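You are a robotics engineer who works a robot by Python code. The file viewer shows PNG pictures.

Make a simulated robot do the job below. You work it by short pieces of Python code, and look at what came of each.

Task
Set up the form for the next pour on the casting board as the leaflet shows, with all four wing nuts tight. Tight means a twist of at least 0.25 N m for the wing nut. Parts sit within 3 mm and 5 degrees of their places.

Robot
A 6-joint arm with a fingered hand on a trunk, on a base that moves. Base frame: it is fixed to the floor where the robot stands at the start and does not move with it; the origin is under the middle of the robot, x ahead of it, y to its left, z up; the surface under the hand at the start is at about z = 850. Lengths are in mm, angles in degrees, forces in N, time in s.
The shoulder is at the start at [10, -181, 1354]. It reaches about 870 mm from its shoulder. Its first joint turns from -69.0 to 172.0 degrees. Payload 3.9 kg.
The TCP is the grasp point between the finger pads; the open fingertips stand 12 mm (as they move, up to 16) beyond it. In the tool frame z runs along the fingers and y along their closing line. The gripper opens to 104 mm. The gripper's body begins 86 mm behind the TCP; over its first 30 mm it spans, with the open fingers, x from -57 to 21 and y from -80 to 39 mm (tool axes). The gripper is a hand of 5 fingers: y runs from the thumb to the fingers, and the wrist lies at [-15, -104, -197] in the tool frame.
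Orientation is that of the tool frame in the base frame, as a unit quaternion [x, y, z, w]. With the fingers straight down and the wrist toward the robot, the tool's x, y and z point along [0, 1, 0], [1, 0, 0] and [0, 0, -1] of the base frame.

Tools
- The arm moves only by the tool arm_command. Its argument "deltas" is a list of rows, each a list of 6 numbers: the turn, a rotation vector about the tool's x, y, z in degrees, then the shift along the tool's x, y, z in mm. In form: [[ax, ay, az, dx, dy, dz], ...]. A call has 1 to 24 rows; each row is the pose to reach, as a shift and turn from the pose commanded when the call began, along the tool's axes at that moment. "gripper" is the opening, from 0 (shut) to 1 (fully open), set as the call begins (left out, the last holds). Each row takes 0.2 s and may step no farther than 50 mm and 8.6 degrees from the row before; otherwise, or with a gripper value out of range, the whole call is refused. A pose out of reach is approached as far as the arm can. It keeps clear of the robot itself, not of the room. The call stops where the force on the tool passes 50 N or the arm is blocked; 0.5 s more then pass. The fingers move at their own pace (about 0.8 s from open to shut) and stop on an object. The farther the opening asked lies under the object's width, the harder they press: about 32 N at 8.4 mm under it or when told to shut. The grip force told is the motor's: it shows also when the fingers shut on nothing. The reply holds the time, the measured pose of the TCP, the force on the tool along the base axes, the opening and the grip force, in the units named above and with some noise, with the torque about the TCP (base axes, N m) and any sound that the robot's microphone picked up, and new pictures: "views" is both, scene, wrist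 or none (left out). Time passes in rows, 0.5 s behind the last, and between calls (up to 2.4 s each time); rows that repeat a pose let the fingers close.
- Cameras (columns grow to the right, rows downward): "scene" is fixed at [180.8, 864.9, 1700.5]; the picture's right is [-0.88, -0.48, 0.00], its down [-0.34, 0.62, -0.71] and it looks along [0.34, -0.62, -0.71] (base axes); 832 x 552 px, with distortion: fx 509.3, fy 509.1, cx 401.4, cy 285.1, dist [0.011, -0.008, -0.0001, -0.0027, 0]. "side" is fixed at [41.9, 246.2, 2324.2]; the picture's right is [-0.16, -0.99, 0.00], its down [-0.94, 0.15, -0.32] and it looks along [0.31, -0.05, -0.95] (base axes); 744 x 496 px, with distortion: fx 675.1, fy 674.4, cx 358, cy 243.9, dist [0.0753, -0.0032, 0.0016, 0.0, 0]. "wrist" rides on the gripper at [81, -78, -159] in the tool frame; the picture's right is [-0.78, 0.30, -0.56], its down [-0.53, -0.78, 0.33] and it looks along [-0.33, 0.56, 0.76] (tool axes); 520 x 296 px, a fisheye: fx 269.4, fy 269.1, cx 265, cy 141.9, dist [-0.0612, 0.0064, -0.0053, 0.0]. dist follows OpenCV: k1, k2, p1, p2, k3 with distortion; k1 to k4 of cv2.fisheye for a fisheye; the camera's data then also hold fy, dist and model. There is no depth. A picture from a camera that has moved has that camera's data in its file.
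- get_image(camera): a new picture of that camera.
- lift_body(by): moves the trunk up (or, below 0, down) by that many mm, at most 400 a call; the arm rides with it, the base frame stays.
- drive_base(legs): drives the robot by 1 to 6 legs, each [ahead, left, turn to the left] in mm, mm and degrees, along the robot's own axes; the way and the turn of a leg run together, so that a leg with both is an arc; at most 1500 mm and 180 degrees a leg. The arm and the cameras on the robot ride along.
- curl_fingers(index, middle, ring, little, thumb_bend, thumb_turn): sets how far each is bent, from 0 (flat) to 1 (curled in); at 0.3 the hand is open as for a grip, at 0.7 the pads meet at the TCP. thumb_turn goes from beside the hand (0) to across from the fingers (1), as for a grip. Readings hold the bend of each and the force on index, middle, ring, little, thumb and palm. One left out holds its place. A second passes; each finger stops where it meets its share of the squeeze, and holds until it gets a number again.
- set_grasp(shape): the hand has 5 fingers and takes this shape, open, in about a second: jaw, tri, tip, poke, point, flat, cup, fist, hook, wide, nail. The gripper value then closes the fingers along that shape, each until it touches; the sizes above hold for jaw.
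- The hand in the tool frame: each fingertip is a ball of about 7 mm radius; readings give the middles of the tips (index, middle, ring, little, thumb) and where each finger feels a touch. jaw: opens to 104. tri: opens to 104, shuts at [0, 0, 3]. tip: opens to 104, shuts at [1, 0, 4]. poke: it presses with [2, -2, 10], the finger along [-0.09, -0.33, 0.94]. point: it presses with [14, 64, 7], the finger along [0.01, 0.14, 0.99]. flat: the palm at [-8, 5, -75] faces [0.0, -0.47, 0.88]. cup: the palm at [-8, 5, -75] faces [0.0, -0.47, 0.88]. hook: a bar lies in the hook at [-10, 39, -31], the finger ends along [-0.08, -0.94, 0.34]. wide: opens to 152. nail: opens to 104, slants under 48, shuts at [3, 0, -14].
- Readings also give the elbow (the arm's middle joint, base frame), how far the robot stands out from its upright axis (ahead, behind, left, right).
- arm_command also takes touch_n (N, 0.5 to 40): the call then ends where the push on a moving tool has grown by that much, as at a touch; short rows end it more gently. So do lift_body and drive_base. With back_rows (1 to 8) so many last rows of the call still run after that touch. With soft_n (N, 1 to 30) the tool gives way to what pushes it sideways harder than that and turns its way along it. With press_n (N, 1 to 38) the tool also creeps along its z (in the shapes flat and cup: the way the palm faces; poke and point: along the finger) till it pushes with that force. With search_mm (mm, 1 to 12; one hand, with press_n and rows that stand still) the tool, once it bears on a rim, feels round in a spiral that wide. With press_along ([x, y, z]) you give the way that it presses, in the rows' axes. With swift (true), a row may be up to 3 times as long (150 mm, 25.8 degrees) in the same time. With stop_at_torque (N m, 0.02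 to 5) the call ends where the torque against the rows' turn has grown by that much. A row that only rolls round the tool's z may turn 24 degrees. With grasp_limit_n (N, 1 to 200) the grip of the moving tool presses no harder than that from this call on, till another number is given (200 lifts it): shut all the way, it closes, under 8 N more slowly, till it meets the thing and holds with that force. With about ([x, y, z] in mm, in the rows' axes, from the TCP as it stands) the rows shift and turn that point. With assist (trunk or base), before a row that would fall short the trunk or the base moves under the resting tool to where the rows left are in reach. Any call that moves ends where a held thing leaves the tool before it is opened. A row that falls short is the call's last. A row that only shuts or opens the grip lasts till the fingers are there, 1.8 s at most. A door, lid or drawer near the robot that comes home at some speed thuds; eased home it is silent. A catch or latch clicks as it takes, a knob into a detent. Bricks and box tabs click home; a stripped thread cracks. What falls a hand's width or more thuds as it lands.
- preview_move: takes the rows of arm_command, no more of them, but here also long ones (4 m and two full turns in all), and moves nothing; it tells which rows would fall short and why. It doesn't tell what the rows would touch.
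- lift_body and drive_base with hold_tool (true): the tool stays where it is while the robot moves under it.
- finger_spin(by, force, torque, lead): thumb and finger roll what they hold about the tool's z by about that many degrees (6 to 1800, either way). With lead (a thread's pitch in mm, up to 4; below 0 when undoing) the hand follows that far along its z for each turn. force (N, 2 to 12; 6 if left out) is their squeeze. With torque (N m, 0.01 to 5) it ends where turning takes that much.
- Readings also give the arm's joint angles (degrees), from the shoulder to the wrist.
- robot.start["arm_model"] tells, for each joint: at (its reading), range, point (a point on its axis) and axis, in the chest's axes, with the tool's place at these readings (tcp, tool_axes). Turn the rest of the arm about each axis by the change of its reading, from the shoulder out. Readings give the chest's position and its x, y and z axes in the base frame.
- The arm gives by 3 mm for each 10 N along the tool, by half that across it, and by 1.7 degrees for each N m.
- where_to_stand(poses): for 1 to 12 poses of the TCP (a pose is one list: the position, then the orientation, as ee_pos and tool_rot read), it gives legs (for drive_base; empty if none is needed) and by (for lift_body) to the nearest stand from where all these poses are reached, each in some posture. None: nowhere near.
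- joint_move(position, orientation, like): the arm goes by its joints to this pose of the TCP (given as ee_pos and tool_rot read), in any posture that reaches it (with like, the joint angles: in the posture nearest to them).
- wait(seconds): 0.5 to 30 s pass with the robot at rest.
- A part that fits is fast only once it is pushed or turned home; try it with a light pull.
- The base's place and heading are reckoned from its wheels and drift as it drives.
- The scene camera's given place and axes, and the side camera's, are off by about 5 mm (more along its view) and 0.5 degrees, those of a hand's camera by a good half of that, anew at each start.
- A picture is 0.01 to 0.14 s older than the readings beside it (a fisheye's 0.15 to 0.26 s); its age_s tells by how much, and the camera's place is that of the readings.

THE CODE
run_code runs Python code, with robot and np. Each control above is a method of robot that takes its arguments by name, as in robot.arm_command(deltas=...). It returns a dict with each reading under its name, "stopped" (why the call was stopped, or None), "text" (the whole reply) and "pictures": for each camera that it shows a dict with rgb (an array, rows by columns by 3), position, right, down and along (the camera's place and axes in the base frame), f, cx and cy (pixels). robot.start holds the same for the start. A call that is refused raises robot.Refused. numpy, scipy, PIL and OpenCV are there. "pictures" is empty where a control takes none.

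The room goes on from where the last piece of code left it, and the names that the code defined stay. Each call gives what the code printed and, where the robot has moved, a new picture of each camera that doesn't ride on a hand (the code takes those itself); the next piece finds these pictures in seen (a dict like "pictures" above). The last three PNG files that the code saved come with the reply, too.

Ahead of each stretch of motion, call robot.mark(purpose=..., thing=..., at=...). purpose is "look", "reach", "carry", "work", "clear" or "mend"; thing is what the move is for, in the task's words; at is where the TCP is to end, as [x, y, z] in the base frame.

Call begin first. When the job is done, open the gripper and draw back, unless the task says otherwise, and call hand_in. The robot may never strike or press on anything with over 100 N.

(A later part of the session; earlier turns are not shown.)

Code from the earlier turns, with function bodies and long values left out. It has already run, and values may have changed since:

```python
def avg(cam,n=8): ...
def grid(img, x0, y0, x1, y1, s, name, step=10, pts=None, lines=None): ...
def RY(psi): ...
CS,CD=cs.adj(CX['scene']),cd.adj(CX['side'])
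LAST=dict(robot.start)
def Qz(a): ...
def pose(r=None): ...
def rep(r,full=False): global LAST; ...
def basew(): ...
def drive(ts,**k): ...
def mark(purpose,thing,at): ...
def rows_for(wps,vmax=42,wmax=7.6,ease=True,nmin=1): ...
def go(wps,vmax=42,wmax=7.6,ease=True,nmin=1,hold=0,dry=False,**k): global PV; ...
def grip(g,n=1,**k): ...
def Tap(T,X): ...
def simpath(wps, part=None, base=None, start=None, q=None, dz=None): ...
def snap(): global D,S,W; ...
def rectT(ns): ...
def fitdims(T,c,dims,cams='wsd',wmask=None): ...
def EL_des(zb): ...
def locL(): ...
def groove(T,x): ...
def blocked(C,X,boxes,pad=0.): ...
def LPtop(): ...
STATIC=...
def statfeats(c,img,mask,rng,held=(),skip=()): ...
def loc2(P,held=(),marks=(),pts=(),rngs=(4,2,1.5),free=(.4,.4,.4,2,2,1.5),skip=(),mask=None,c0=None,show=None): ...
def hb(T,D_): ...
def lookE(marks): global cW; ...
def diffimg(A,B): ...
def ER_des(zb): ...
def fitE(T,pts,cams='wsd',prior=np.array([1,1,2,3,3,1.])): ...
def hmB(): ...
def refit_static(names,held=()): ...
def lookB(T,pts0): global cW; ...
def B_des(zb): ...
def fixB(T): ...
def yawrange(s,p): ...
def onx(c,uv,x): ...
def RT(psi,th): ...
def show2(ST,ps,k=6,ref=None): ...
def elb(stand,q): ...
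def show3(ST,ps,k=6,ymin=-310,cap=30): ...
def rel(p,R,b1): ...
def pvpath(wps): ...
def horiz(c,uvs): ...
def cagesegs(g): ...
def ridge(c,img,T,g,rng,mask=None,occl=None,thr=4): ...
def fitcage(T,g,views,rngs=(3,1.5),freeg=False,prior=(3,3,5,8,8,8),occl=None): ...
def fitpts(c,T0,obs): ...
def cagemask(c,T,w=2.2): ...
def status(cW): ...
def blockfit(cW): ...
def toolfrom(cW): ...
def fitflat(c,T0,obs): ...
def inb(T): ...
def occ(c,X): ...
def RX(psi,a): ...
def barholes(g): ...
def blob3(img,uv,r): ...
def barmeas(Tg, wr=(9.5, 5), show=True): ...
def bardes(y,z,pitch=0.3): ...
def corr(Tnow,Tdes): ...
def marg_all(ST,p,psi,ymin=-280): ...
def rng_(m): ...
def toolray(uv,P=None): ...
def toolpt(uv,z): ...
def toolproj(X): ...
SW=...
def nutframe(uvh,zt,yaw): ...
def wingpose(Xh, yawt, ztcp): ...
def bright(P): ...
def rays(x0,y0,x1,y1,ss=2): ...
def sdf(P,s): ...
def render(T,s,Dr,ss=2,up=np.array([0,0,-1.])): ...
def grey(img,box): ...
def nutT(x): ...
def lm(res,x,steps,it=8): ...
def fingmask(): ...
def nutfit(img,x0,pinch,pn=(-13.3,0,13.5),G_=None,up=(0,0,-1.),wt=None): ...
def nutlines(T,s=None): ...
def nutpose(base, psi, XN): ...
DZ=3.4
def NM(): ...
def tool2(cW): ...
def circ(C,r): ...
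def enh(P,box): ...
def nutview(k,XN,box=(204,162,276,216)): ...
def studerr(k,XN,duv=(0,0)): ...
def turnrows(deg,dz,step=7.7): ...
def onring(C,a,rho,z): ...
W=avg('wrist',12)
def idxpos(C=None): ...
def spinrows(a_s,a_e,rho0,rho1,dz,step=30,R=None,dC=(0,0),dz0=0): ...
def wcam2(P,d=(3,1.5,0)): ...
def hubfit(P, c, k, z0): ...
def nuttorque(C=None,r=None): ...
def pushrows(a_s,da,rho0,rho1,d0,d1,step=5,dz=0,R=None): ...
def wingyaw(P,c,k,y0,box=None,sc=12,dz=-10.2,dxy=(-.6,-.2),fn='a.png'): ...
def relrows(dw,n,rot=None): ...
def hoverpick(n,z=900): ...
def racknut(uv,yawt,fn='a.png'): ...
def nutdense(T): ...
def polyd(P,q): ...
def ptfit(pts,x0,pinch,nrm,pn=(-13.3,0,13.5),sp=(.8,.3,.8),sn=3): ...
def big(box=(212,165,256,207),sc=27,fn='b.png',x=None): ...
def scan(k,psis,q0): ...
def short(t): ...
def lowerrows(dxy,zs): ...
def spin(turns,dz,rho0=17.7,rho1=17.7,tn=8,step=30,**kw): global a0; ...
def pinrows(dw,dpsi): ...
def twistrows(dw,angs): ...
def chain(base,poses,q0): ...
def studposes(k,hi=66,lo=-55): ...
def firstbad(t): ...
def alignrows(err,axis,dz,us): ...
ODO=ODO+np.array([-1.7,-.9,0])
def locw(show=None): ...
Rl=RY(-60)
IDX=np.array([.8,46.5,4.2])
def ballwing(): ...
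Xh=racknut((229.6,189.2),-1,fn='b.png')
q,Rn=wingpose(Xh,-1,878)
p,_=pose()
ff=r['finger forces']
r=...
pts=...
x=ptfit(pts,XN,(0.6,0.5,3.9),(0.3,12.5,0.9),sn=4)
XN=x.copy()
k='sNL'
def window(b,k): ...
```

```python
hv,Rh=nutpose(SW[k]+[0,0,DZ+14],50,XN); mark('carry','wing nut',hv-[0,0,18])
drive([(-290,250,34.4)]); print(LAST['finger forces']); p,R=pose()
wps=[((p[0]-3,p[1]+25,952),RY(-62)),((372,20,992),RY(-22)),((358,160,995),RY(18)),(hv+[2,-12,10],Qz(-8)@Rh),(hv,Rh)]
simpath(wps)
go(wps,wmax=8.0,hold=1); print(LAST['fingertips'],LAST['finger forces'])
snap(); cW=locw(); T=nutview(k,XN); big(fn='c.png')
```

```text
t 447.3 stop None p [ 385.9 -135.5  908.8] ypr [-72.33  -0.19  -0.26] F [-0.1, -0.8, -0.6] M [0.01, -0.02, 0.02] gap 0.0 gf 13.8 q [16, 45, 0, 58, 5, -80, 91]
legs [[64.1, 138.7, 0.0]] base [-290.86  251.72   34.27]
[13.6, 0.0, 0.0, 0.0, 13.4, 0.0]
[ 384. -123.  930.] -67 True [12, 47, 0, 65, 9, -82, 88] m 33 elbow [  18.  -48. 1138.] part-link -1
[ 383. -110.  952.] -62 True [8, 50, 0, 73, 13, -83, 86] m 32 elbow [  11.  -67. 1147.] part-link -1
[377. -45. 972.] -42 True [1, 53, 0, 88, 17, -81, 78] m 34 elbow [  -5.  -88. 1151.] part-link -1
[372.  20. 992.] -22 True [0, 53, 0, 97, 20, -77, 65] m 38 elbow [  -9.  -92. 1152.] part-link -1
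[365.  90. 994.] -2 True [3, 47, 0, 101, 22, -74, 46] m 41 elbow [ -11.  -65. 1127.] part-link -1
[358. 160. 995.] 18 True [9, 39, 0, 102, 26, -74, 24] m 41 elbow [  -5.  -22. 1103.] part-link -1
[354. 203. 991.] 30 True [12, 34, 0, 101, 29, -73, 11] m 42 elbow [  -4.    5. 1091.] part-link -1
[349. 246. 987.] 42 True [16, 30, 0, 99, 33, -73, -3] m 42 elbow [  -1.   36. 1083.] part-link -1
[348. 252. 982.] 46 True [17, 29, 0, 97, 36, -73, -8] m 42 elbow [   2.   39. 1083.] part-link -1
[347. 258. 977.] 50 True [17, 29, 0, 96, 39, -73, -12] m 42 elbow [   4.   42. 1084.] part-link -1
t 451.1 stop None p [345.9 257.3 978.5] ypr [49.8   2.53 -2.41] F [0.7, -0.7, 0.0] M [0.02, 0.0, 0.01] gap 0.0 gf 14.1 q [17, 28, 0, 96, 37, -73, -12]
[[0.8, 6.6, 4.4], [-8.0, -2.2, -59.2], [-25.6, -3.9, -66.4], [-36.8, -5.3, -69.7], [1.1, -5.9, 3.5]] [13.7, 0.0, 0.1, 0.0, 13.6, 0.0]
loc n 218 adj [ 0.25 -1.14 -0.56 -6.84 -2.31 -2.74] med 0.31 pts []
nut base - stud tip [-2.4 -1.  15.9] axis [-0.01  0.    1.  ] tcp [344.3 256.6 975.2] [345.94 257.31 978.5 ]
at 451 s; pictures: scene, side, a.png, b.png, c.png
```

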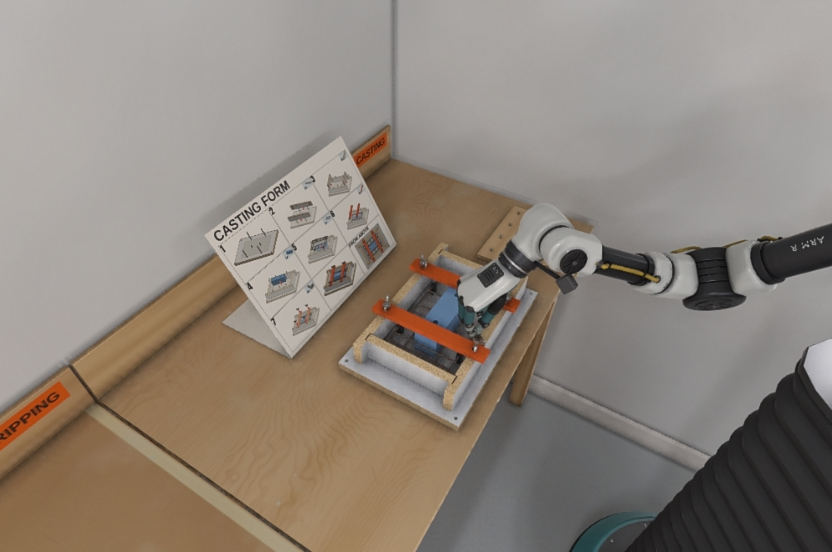

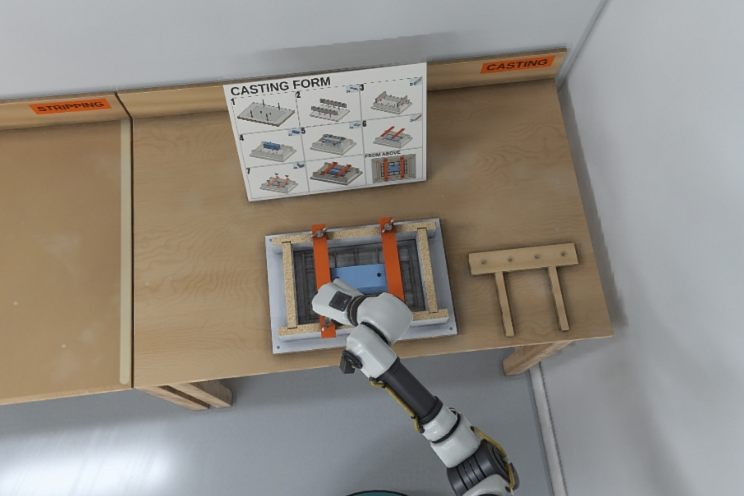

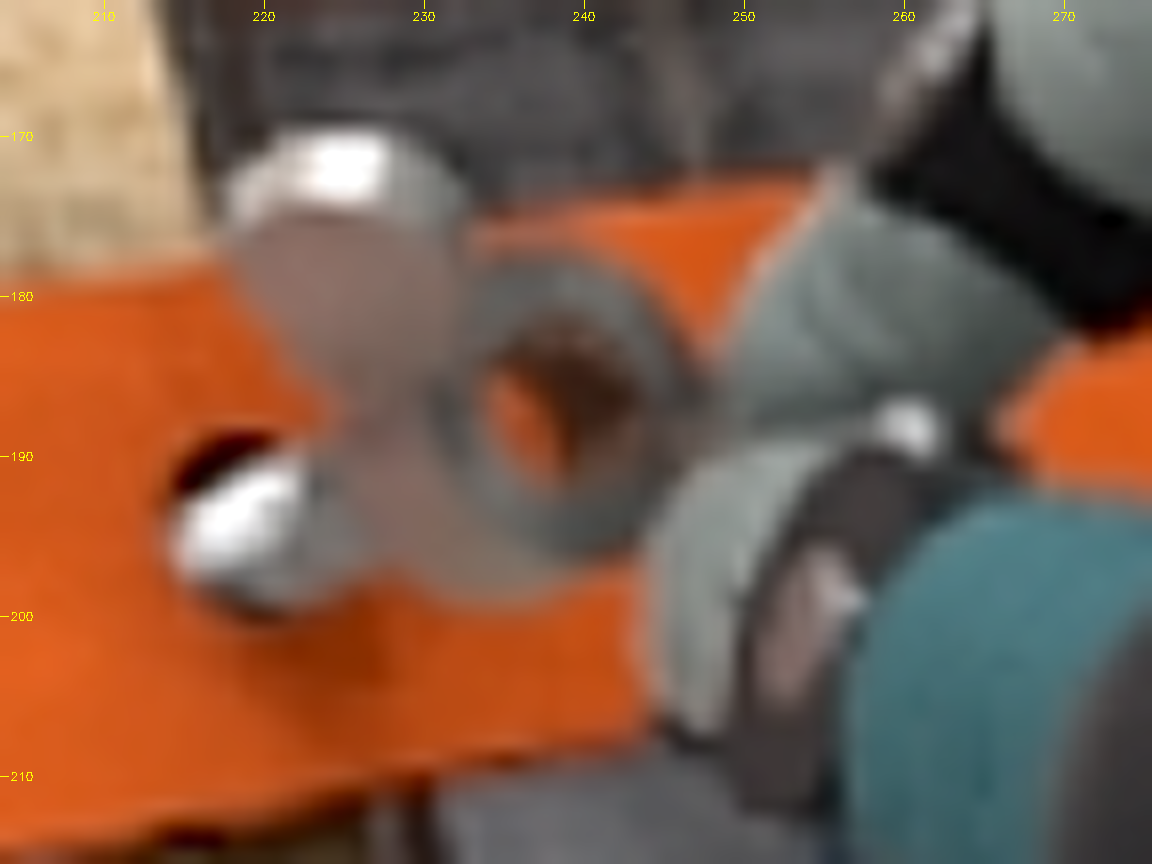

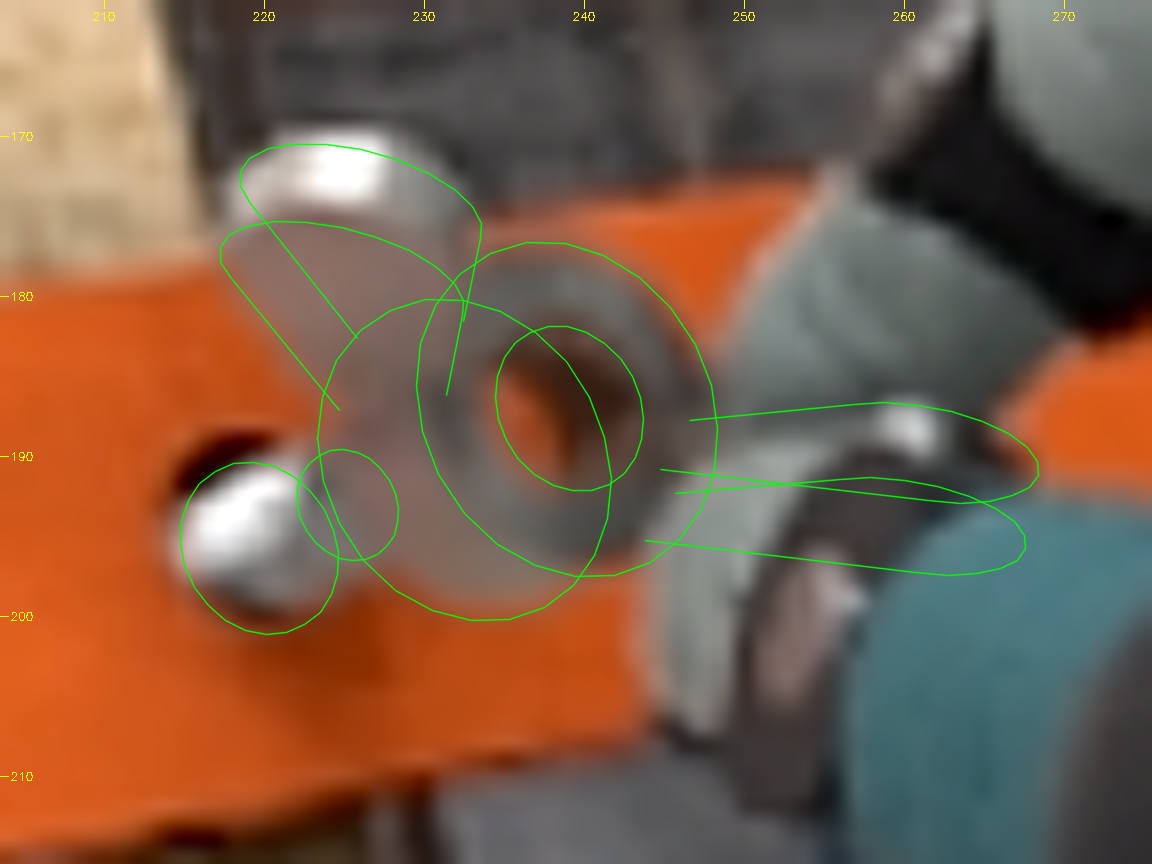

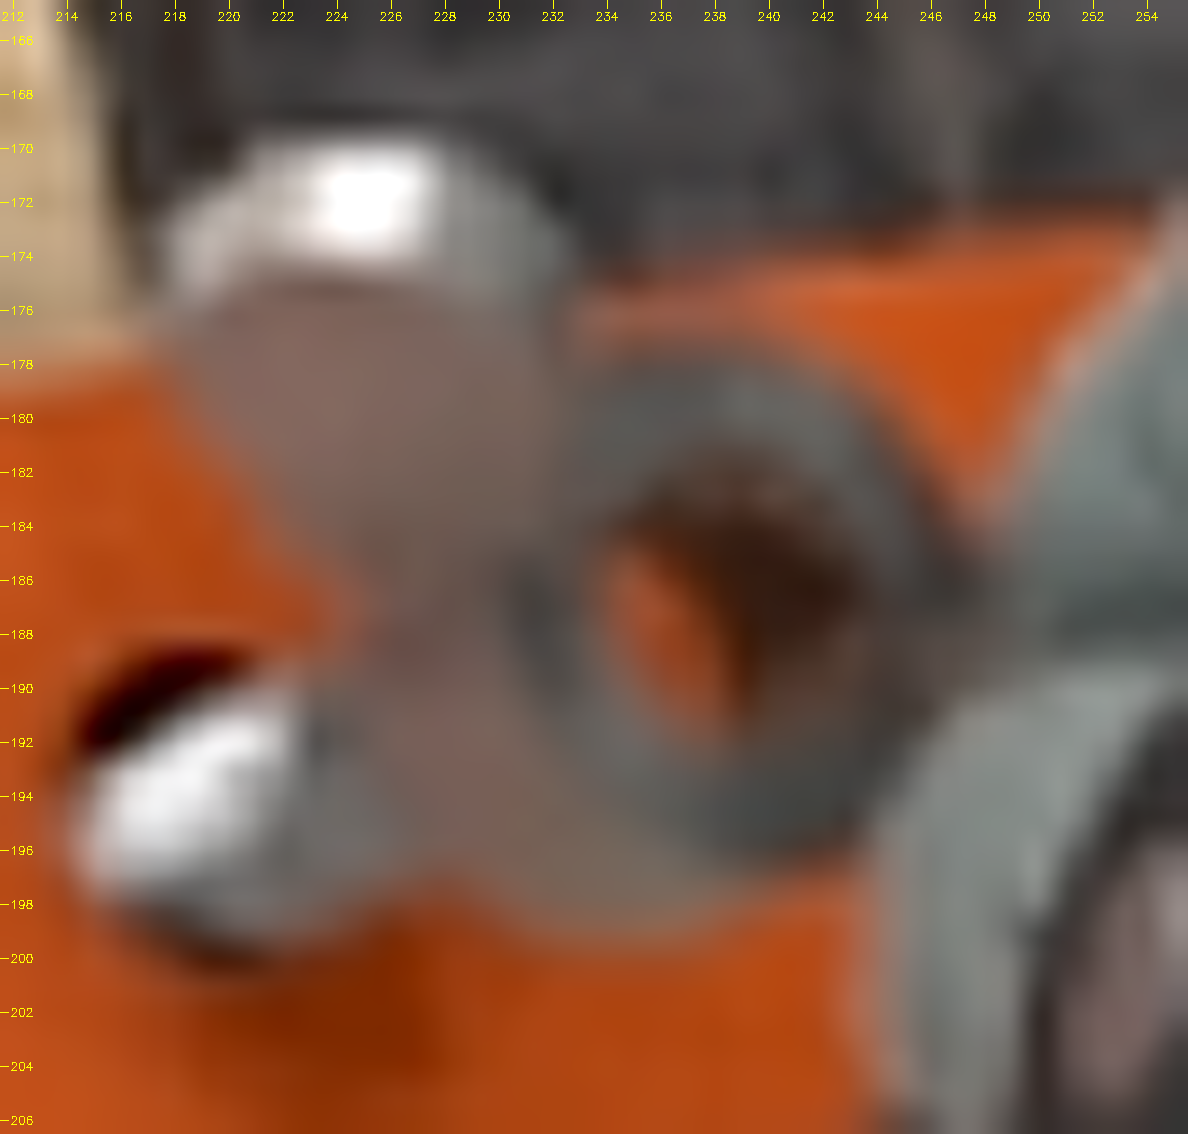

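```python
ODO=ODO+np.array([-1.2,-.6,0])
ab=[float(v) for v in nutT(XN)[:3,3]]
r=rep(robot.arm_command(deltas=alignrows((-2.0,-1.1),(0,0,1.),12.4,[(.25,.5),(.6,1),(.85,1),(1,1)]),touch_n=2.5)); print(r['fingertips'],r['finger forces'])
snap(); cW=locw(); T=nutview(k,XN)
u=CS.proj(SW[k]); bx=(int(u[0]-16),int(u[1]-22),int(u[0]+16),int(u[1]+10))
S=avg('scene',8); grid(enh(S,bx),*bx,28,'c.png',step=5,lines=[CS.proj(l) for l in nutlines(T)]+[CS.proj(circ(SW[k],3))])
```

```text
t 452.1 stop None p [346.  257.7 966.6] ypr [49.66  2.42 -2.37] F [0.0, -0.1, -0.6] M [0.01, 0.04, -0.08] gap 0.0 gf 14.0 q [17, 27, 0, 95, 37, -72, -13]
[[0.8, 6.6, 4.4], [-8.0, -2.2, -59.2], [-25.6, -3.9, -66.4], [-36.8, -5.3, -69.7], [1.1, -5.9, 3.5]] [13.7, 0.1, 0.0, 0.1, 13.7, 0.0]
loc n 214 adj [-0.24 -0.45  0.3  -1.82  1.04 -0.89] med 0.44 pts []
nut base - stud tip [-0.8  0.6  4.6] axis [-0.01  0.    1.  ] tcp [346.1 258.4 963.9] [345.95 257.69 966.6 ]
at 452 s; pictures: scene, side, a.png, b.png, c.png
```

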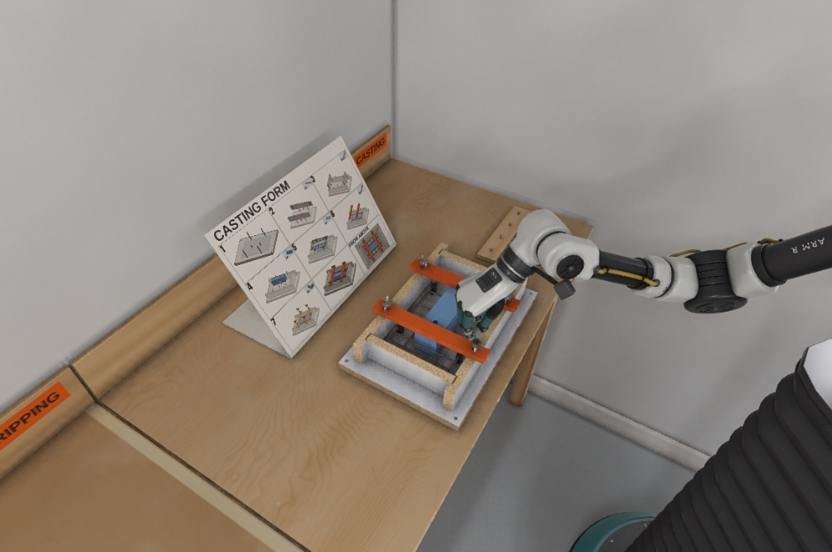

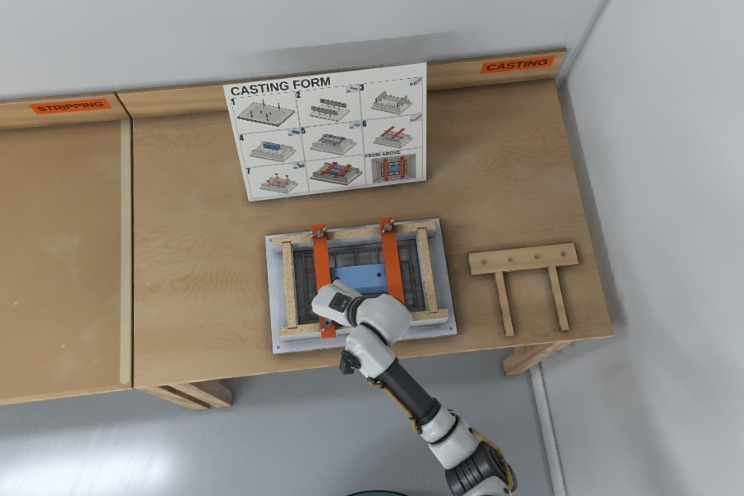

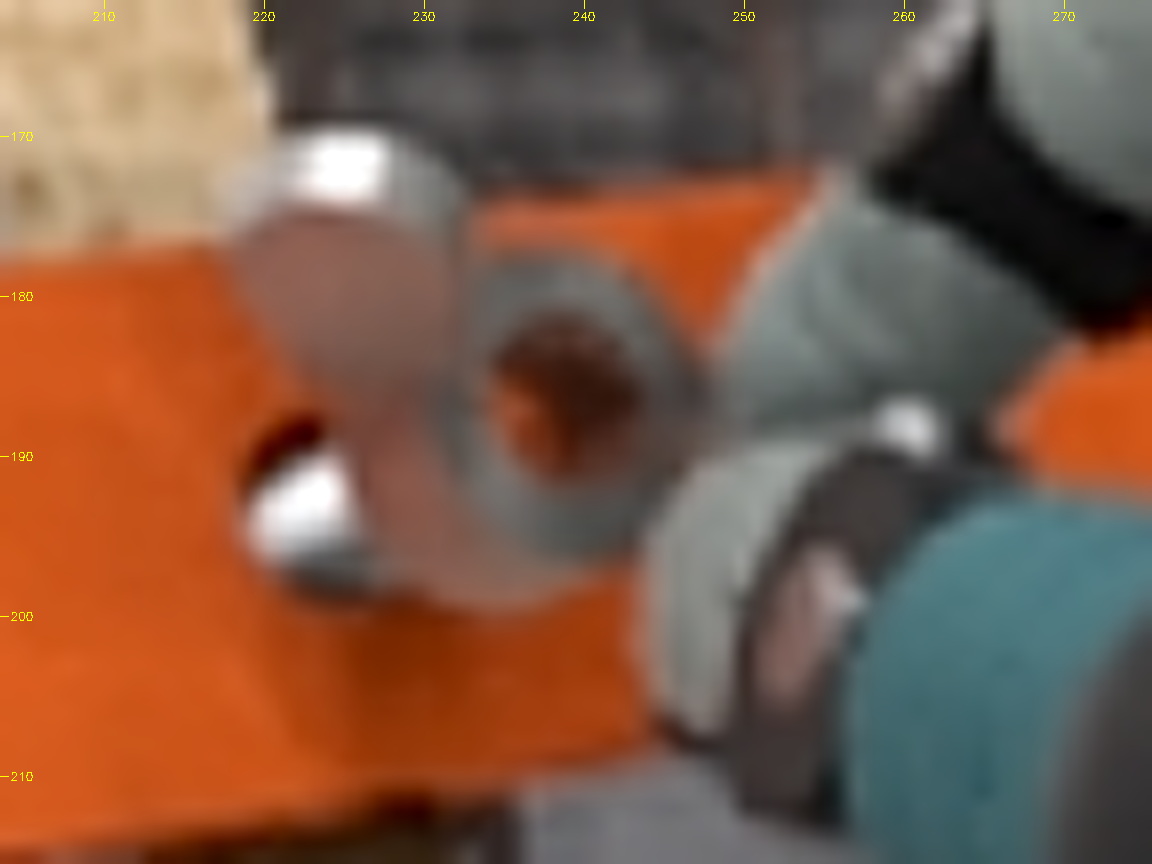

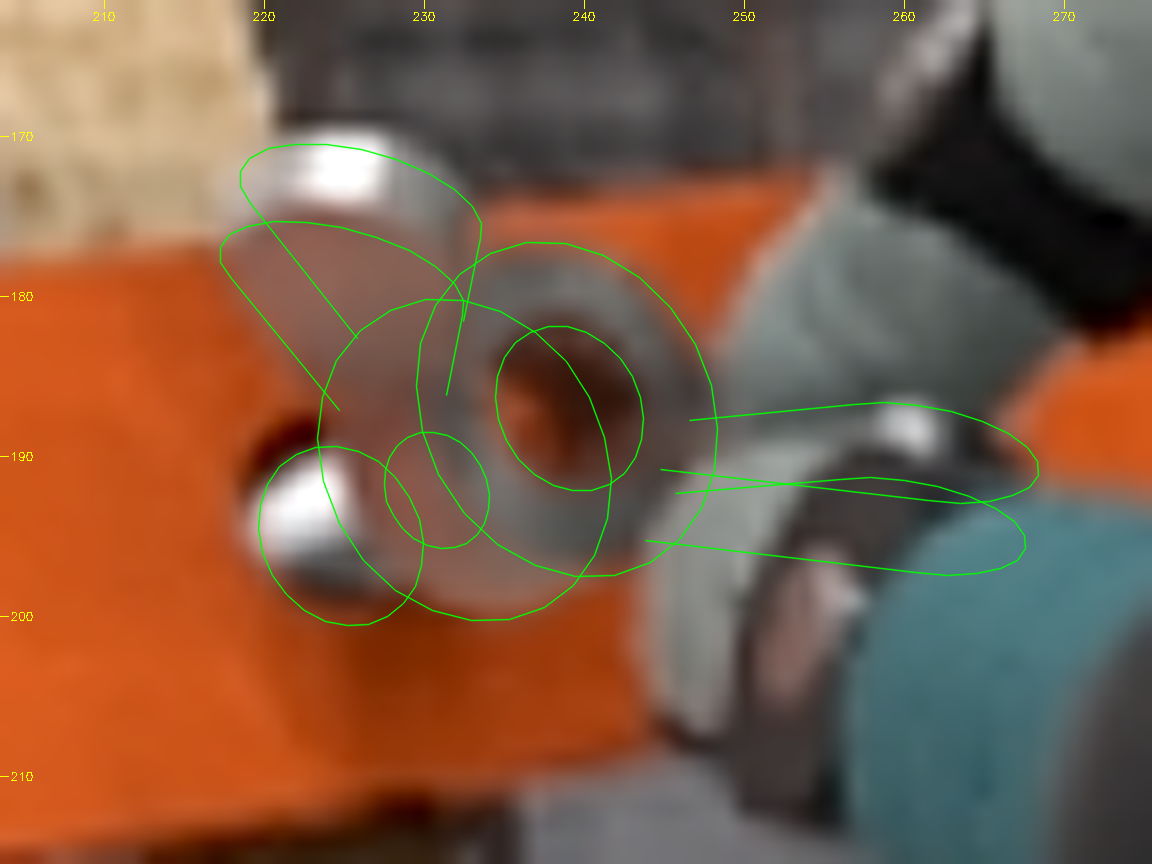

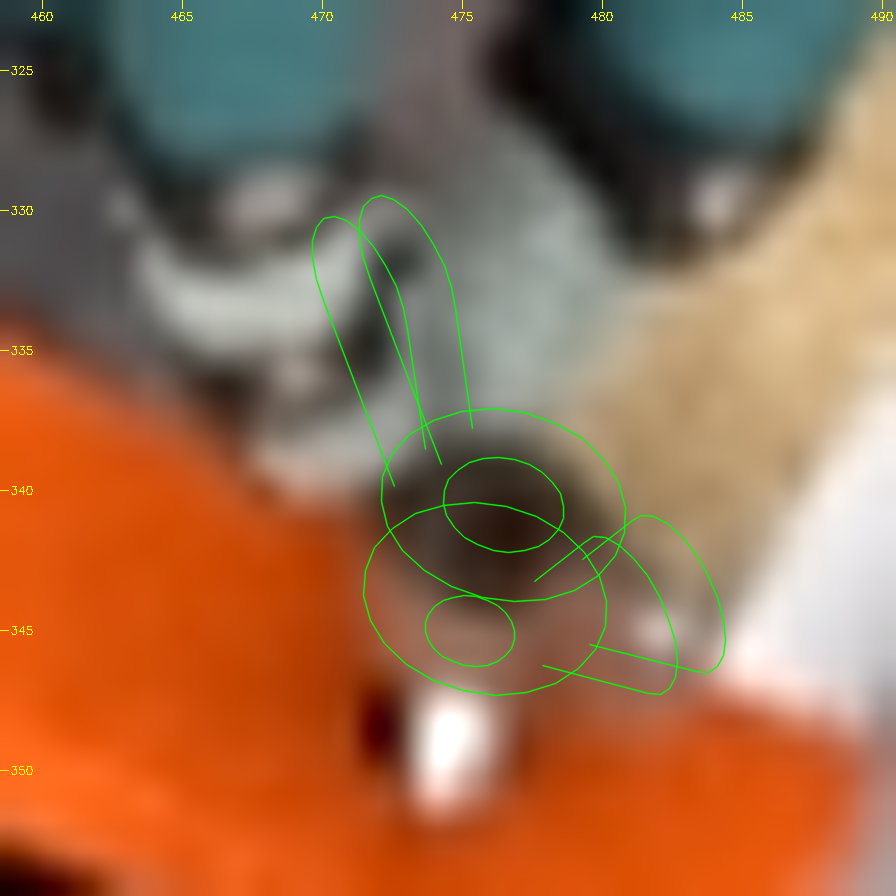

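```python
r=rep(robot.arm_command(deltas=lowerrows((0,-.1),[1.5,3,4.3,5.6,6.8,8]),touch_n=2.2)); print(r['fingertips'],r['finger forces'])
snap(); cW=locw(); T=nutview(k,XN)
```

```text
t 453.8 stop None p [347.3 256.1 959.1] ypr [49.66  2.46 -2.27] F [-0.8, -0.9, 0.1] M [0.03, 0.0, 0.0] gap 0.0 gf 13.7 q [17, 27, 0, 93, 37, -71, -14]
[[0.8, 6.6, 4.4], [-8.0, -2.2, -59.2], [-25.6, -3.9, -66.4], [-36.8, -5.3, -69.7], [1.1, -5.9, 3.5]] [13.2, 0.0, 0.1, 0.0, 14.0, 0.1]
loc n 211 adj [-0.06 -0.51  0.41 -3.89  0.11 -2.27] med 0.38 pts []
nut base - stud tip [ 0.2  0.5 -4.5] axis [-0.01  0.    1.  ] tcp [347.1 258.3 954.8] [347.33 256.08 959.1 ]
at 454 s; pictures: scene, side, a.png, b.png
```

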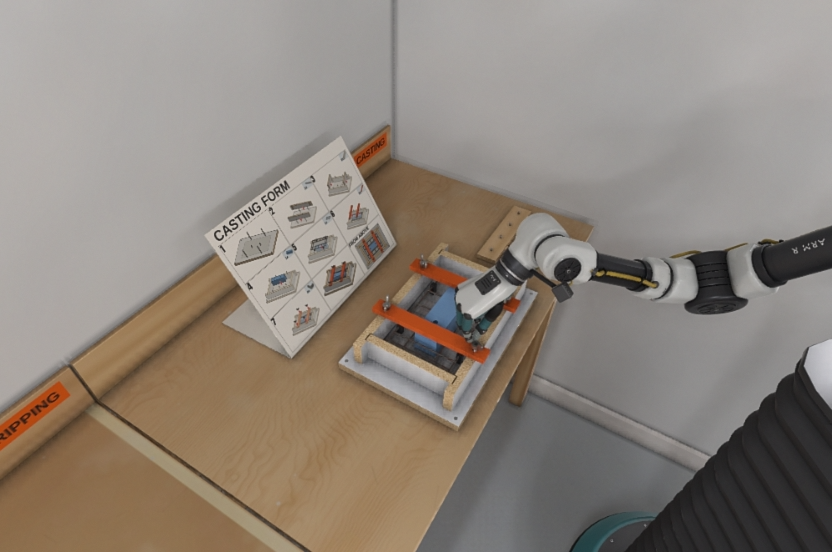

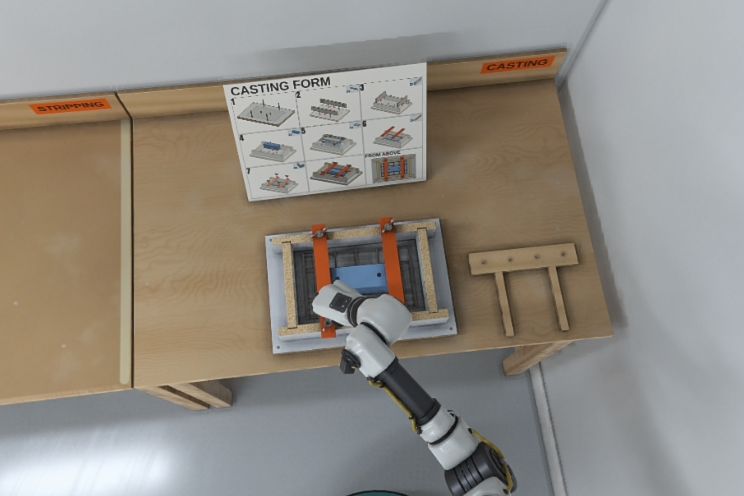

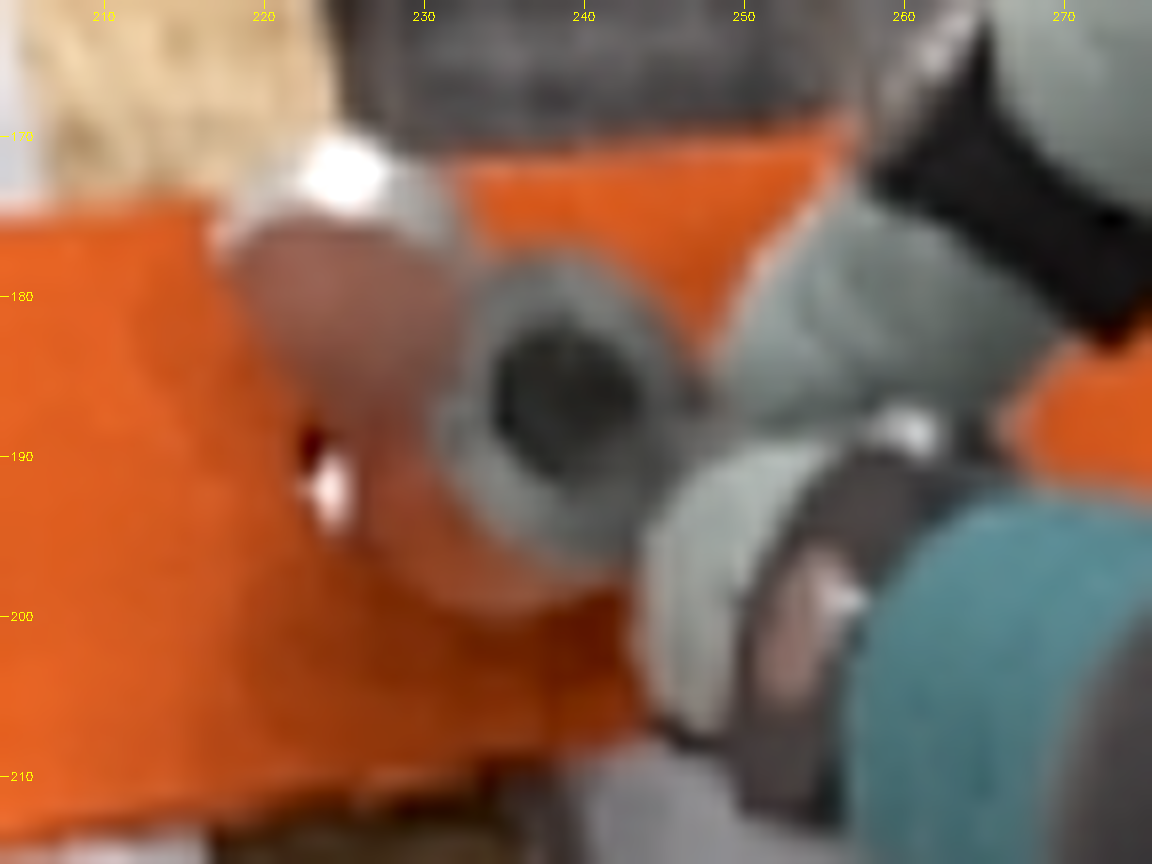

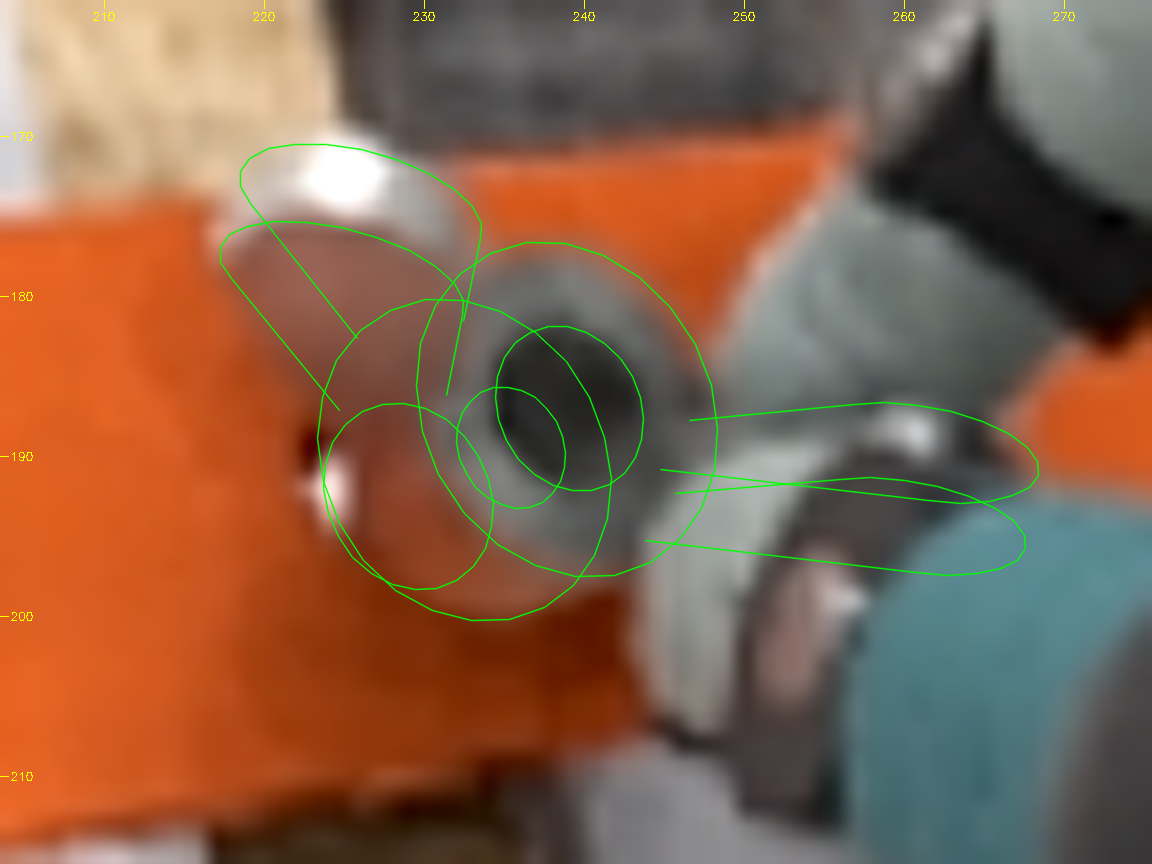

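```python
p,R=pose(); mark('work','wing nut',SW[k]+[0,0,DZ-4]+Qz(-110)@(p-(SW[k]+[0,0,DZ-3.5])))
rows=turnrows(110,0.8)
print(short(robot.preview_move(deltas=rows)['text']))
r=rep(robot.arm_command(deltas=rows,about=[12.9,-1.6,16.8],grasp_limit_n=9)); print(r['fingertips'],r['finger forces'])
snap(); cW=locw(); T=nutview(k,XN)
print(short(pvpath([(onring(SW[k],a,20,952)-Rl@IDX,Rl) for a in range(-90,-451,-45)])))
```

```text
ok
t 457.1 stop None p [326.  259.1 957.1] ypr [-60.31  -3.04  -1.97] F [2.5, -1.8, -0.8] M [-0.02, 0.0, 0.03] gap 0.0 gf 9.3 q [32, -1, 0, 67, -42, -100, 88]
[[1.4, 7.2, 4.7], [-8.0, -2.2, -59.2], [-25.6, -3.9, -66.4], [-36.8, -5.3, -69.7], [1.1, -5.9, 3.5]] [10.4, 0.1, 0.0, 0.1, 7.9, 0.0]
loc n 439 adj [-0.63  1.78  1.58  8.44  3.31  2.28] med 0.88 pts []
nut base - stud tip [ 0.  -4.9 -5. ] axis [-0.01 -0.02  1.  ] tcp [326.  253.1 953.9] [325.96 259.11 957.1 ]
ok
at 457 s; pictures: scene, side, a.png, b.png
```

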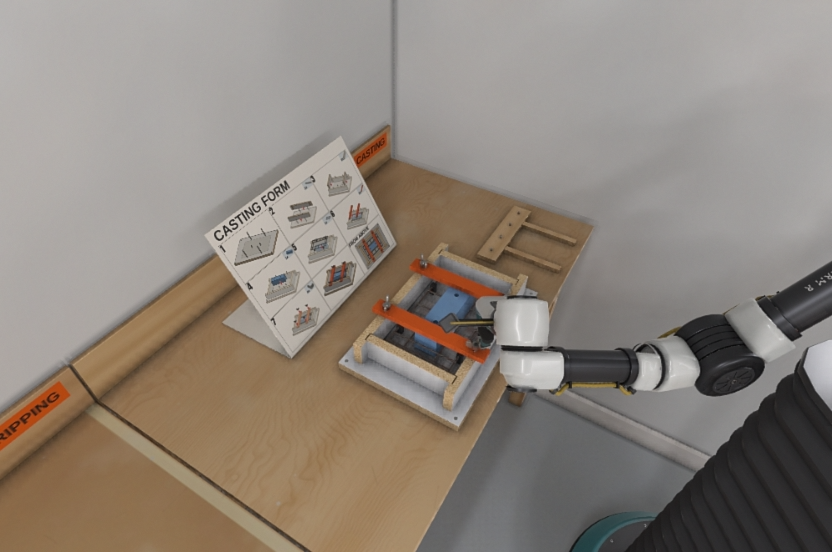

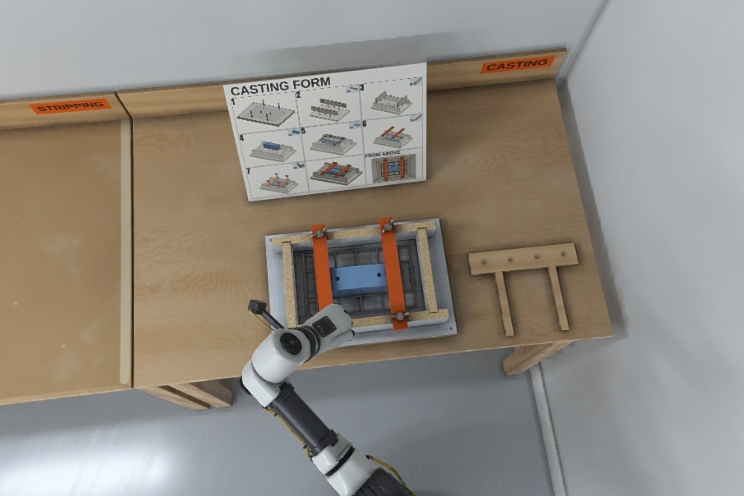

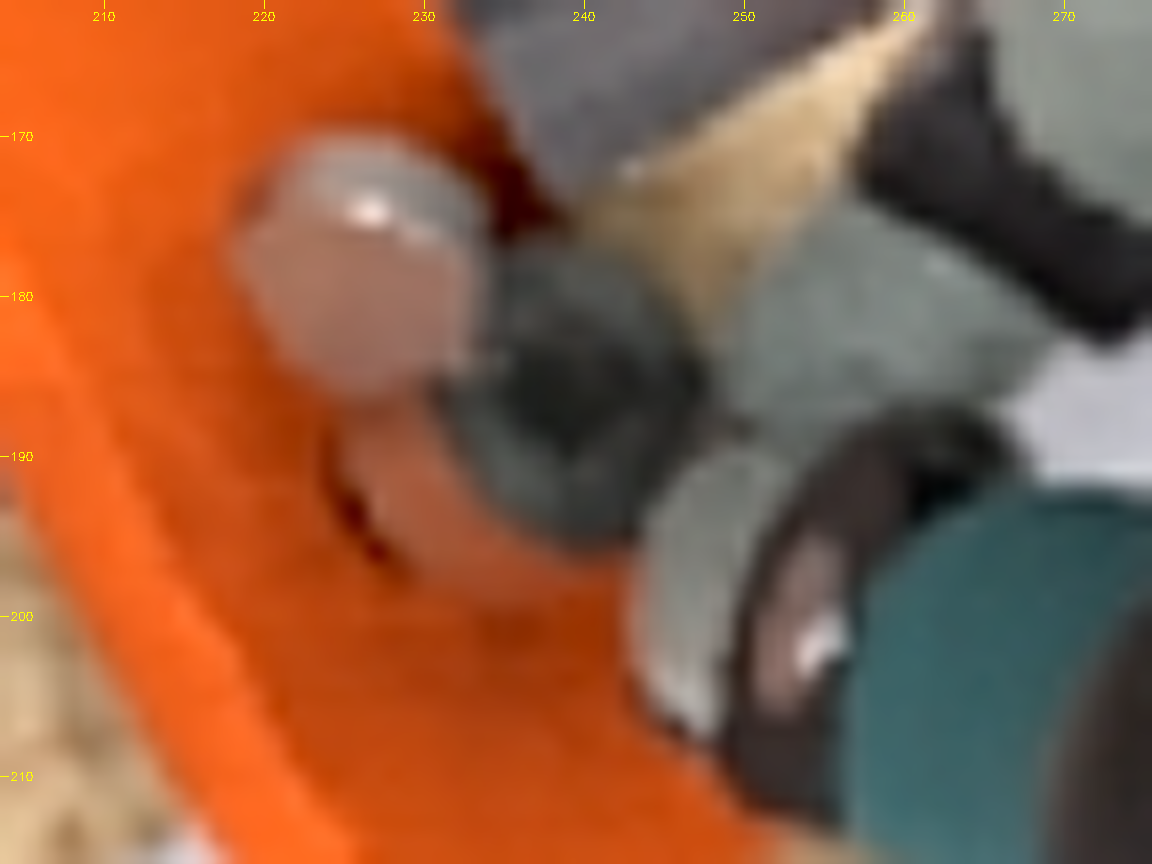

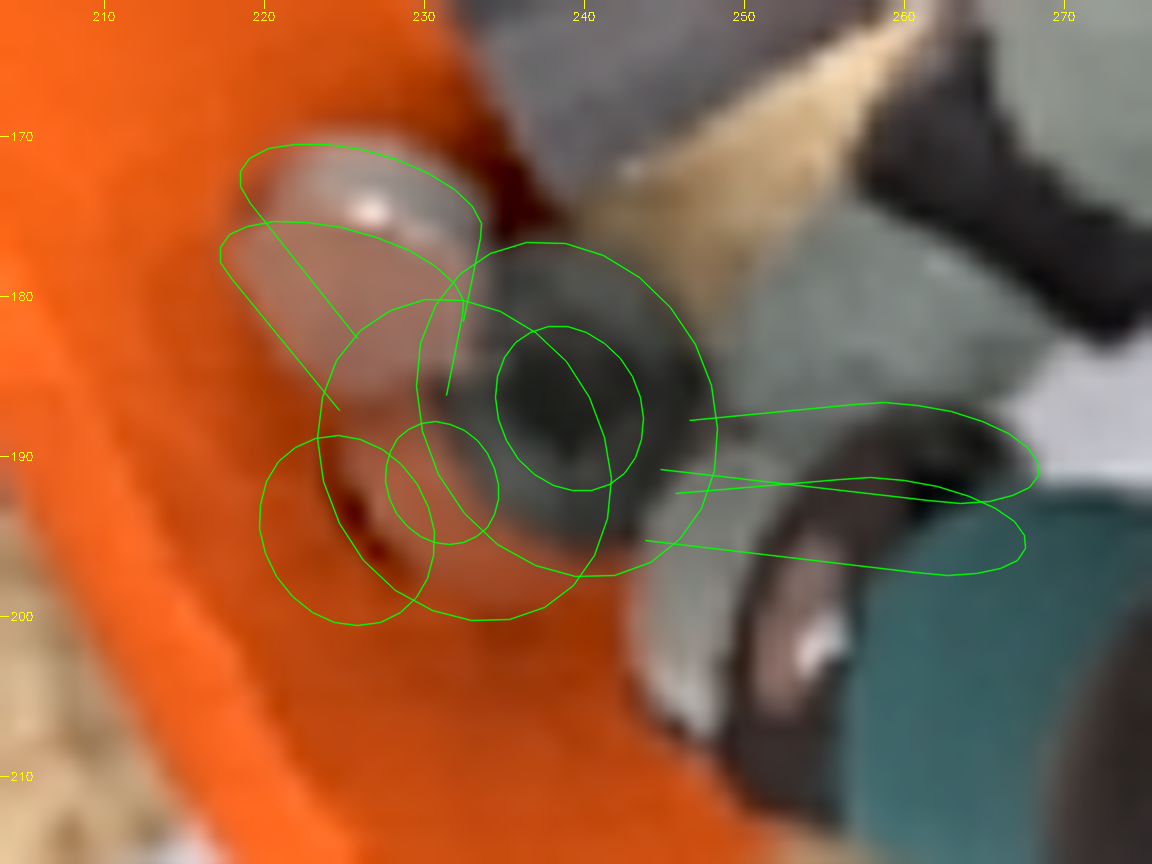

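```python
p,R=pose(); Hw=p+R@[12.9,-1.3,16.8]; print(Hw,SW[k])
a0=-88.; tgt=onring(Hw,a0,18.0,956.0)-Rl@IDX
mark('work','wing nut',tgt)
rows=rows_for([(tgt,Rl)],vmax=12); rows=np.vstack([np.zeros(6),rows,rows[-1:]])
r=rep(robot.arm_command(deltas=[[float(v) for v in x.round(3)] for x in rows],gripper=80/104)); print(r['fingertips'][0],r['finger forces'],idxpos())
snap(); cW=locw(); Tt=tool2(cW); hf=hubfit(W,cW,k,0); print(Tt[:3,3],hf); wingyaw(W,cW,k,-144,dz=hf[0]-10,dxy=hf[1],sc=16)
b=Tap(Tt,IDX)-SW[k]-[hf[1][0],hf[1][1],0]; print(np.degrees(np.arctan2(b[1],b[0])),np.linalg.norm(b[:2]),b[2])
grid(W['rgb'],0,0,520,296,2.8,'b.png',step=20,lines=[cW.proj(Tap(T_,np.array([[lo[0],lo[1],hi[2]],[hi[0],lo[1],hi[2]],[hi[0],hi[1],hi[2]],[lo[0],hi[1],hi[2]],[lo[0],lo[1],hi[2]]])[[i,i+1]]).T@np.array([np.linspace(1,0,20),np.linspace(0,1,20)]).T.T.reshape(2,20) if False else np.linspace(*Tap(T_,np.array([[lo[0],lo[1],hi[2]],[hi[0],lo[1],hi[2]],[hi[0],hi[1],hi[2]],[lo[0],hi[1],hi[2]],[lo[0],lo[1],hi[2]]])[[i,i+1]]),20)) for nm,(T_,lo,hi) in STATIC.items() if nm in('barL','near','EL') for i in range(4)])
```

```text
[337.11 265.73 940.3 ] [336.72 265.65 942.23]
t 459.5 stop None p [314.4 285.3 960.9] ypr [-59.67   0.13   0.39] F [-0.9, -0.5, 0.2] M [-0.06, 0.03, 0.01] gap 81.4 gf 0.1 q [33, -3, 0, 68, -40, -102, 87]
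[0.1, 46.5, 4.8] [0.0, 0.0, 0.0, 0.0, 0.0, 0.0] (-86.1, 20.2, 956.4)
loc n 441 adj [-0.12 -0.15  0.23 -0.46  0.9  -1.96] med 0.57 pts []
[314.18 286.07 957.55] (np.float64(4.100000000000007), array([0.2 , 0.04]), np.float64(0.249))
-85.37276732512805 19.309740745225337 10.849192270073218
at 460 s; pictures: scene, side, a.png, b.png
```

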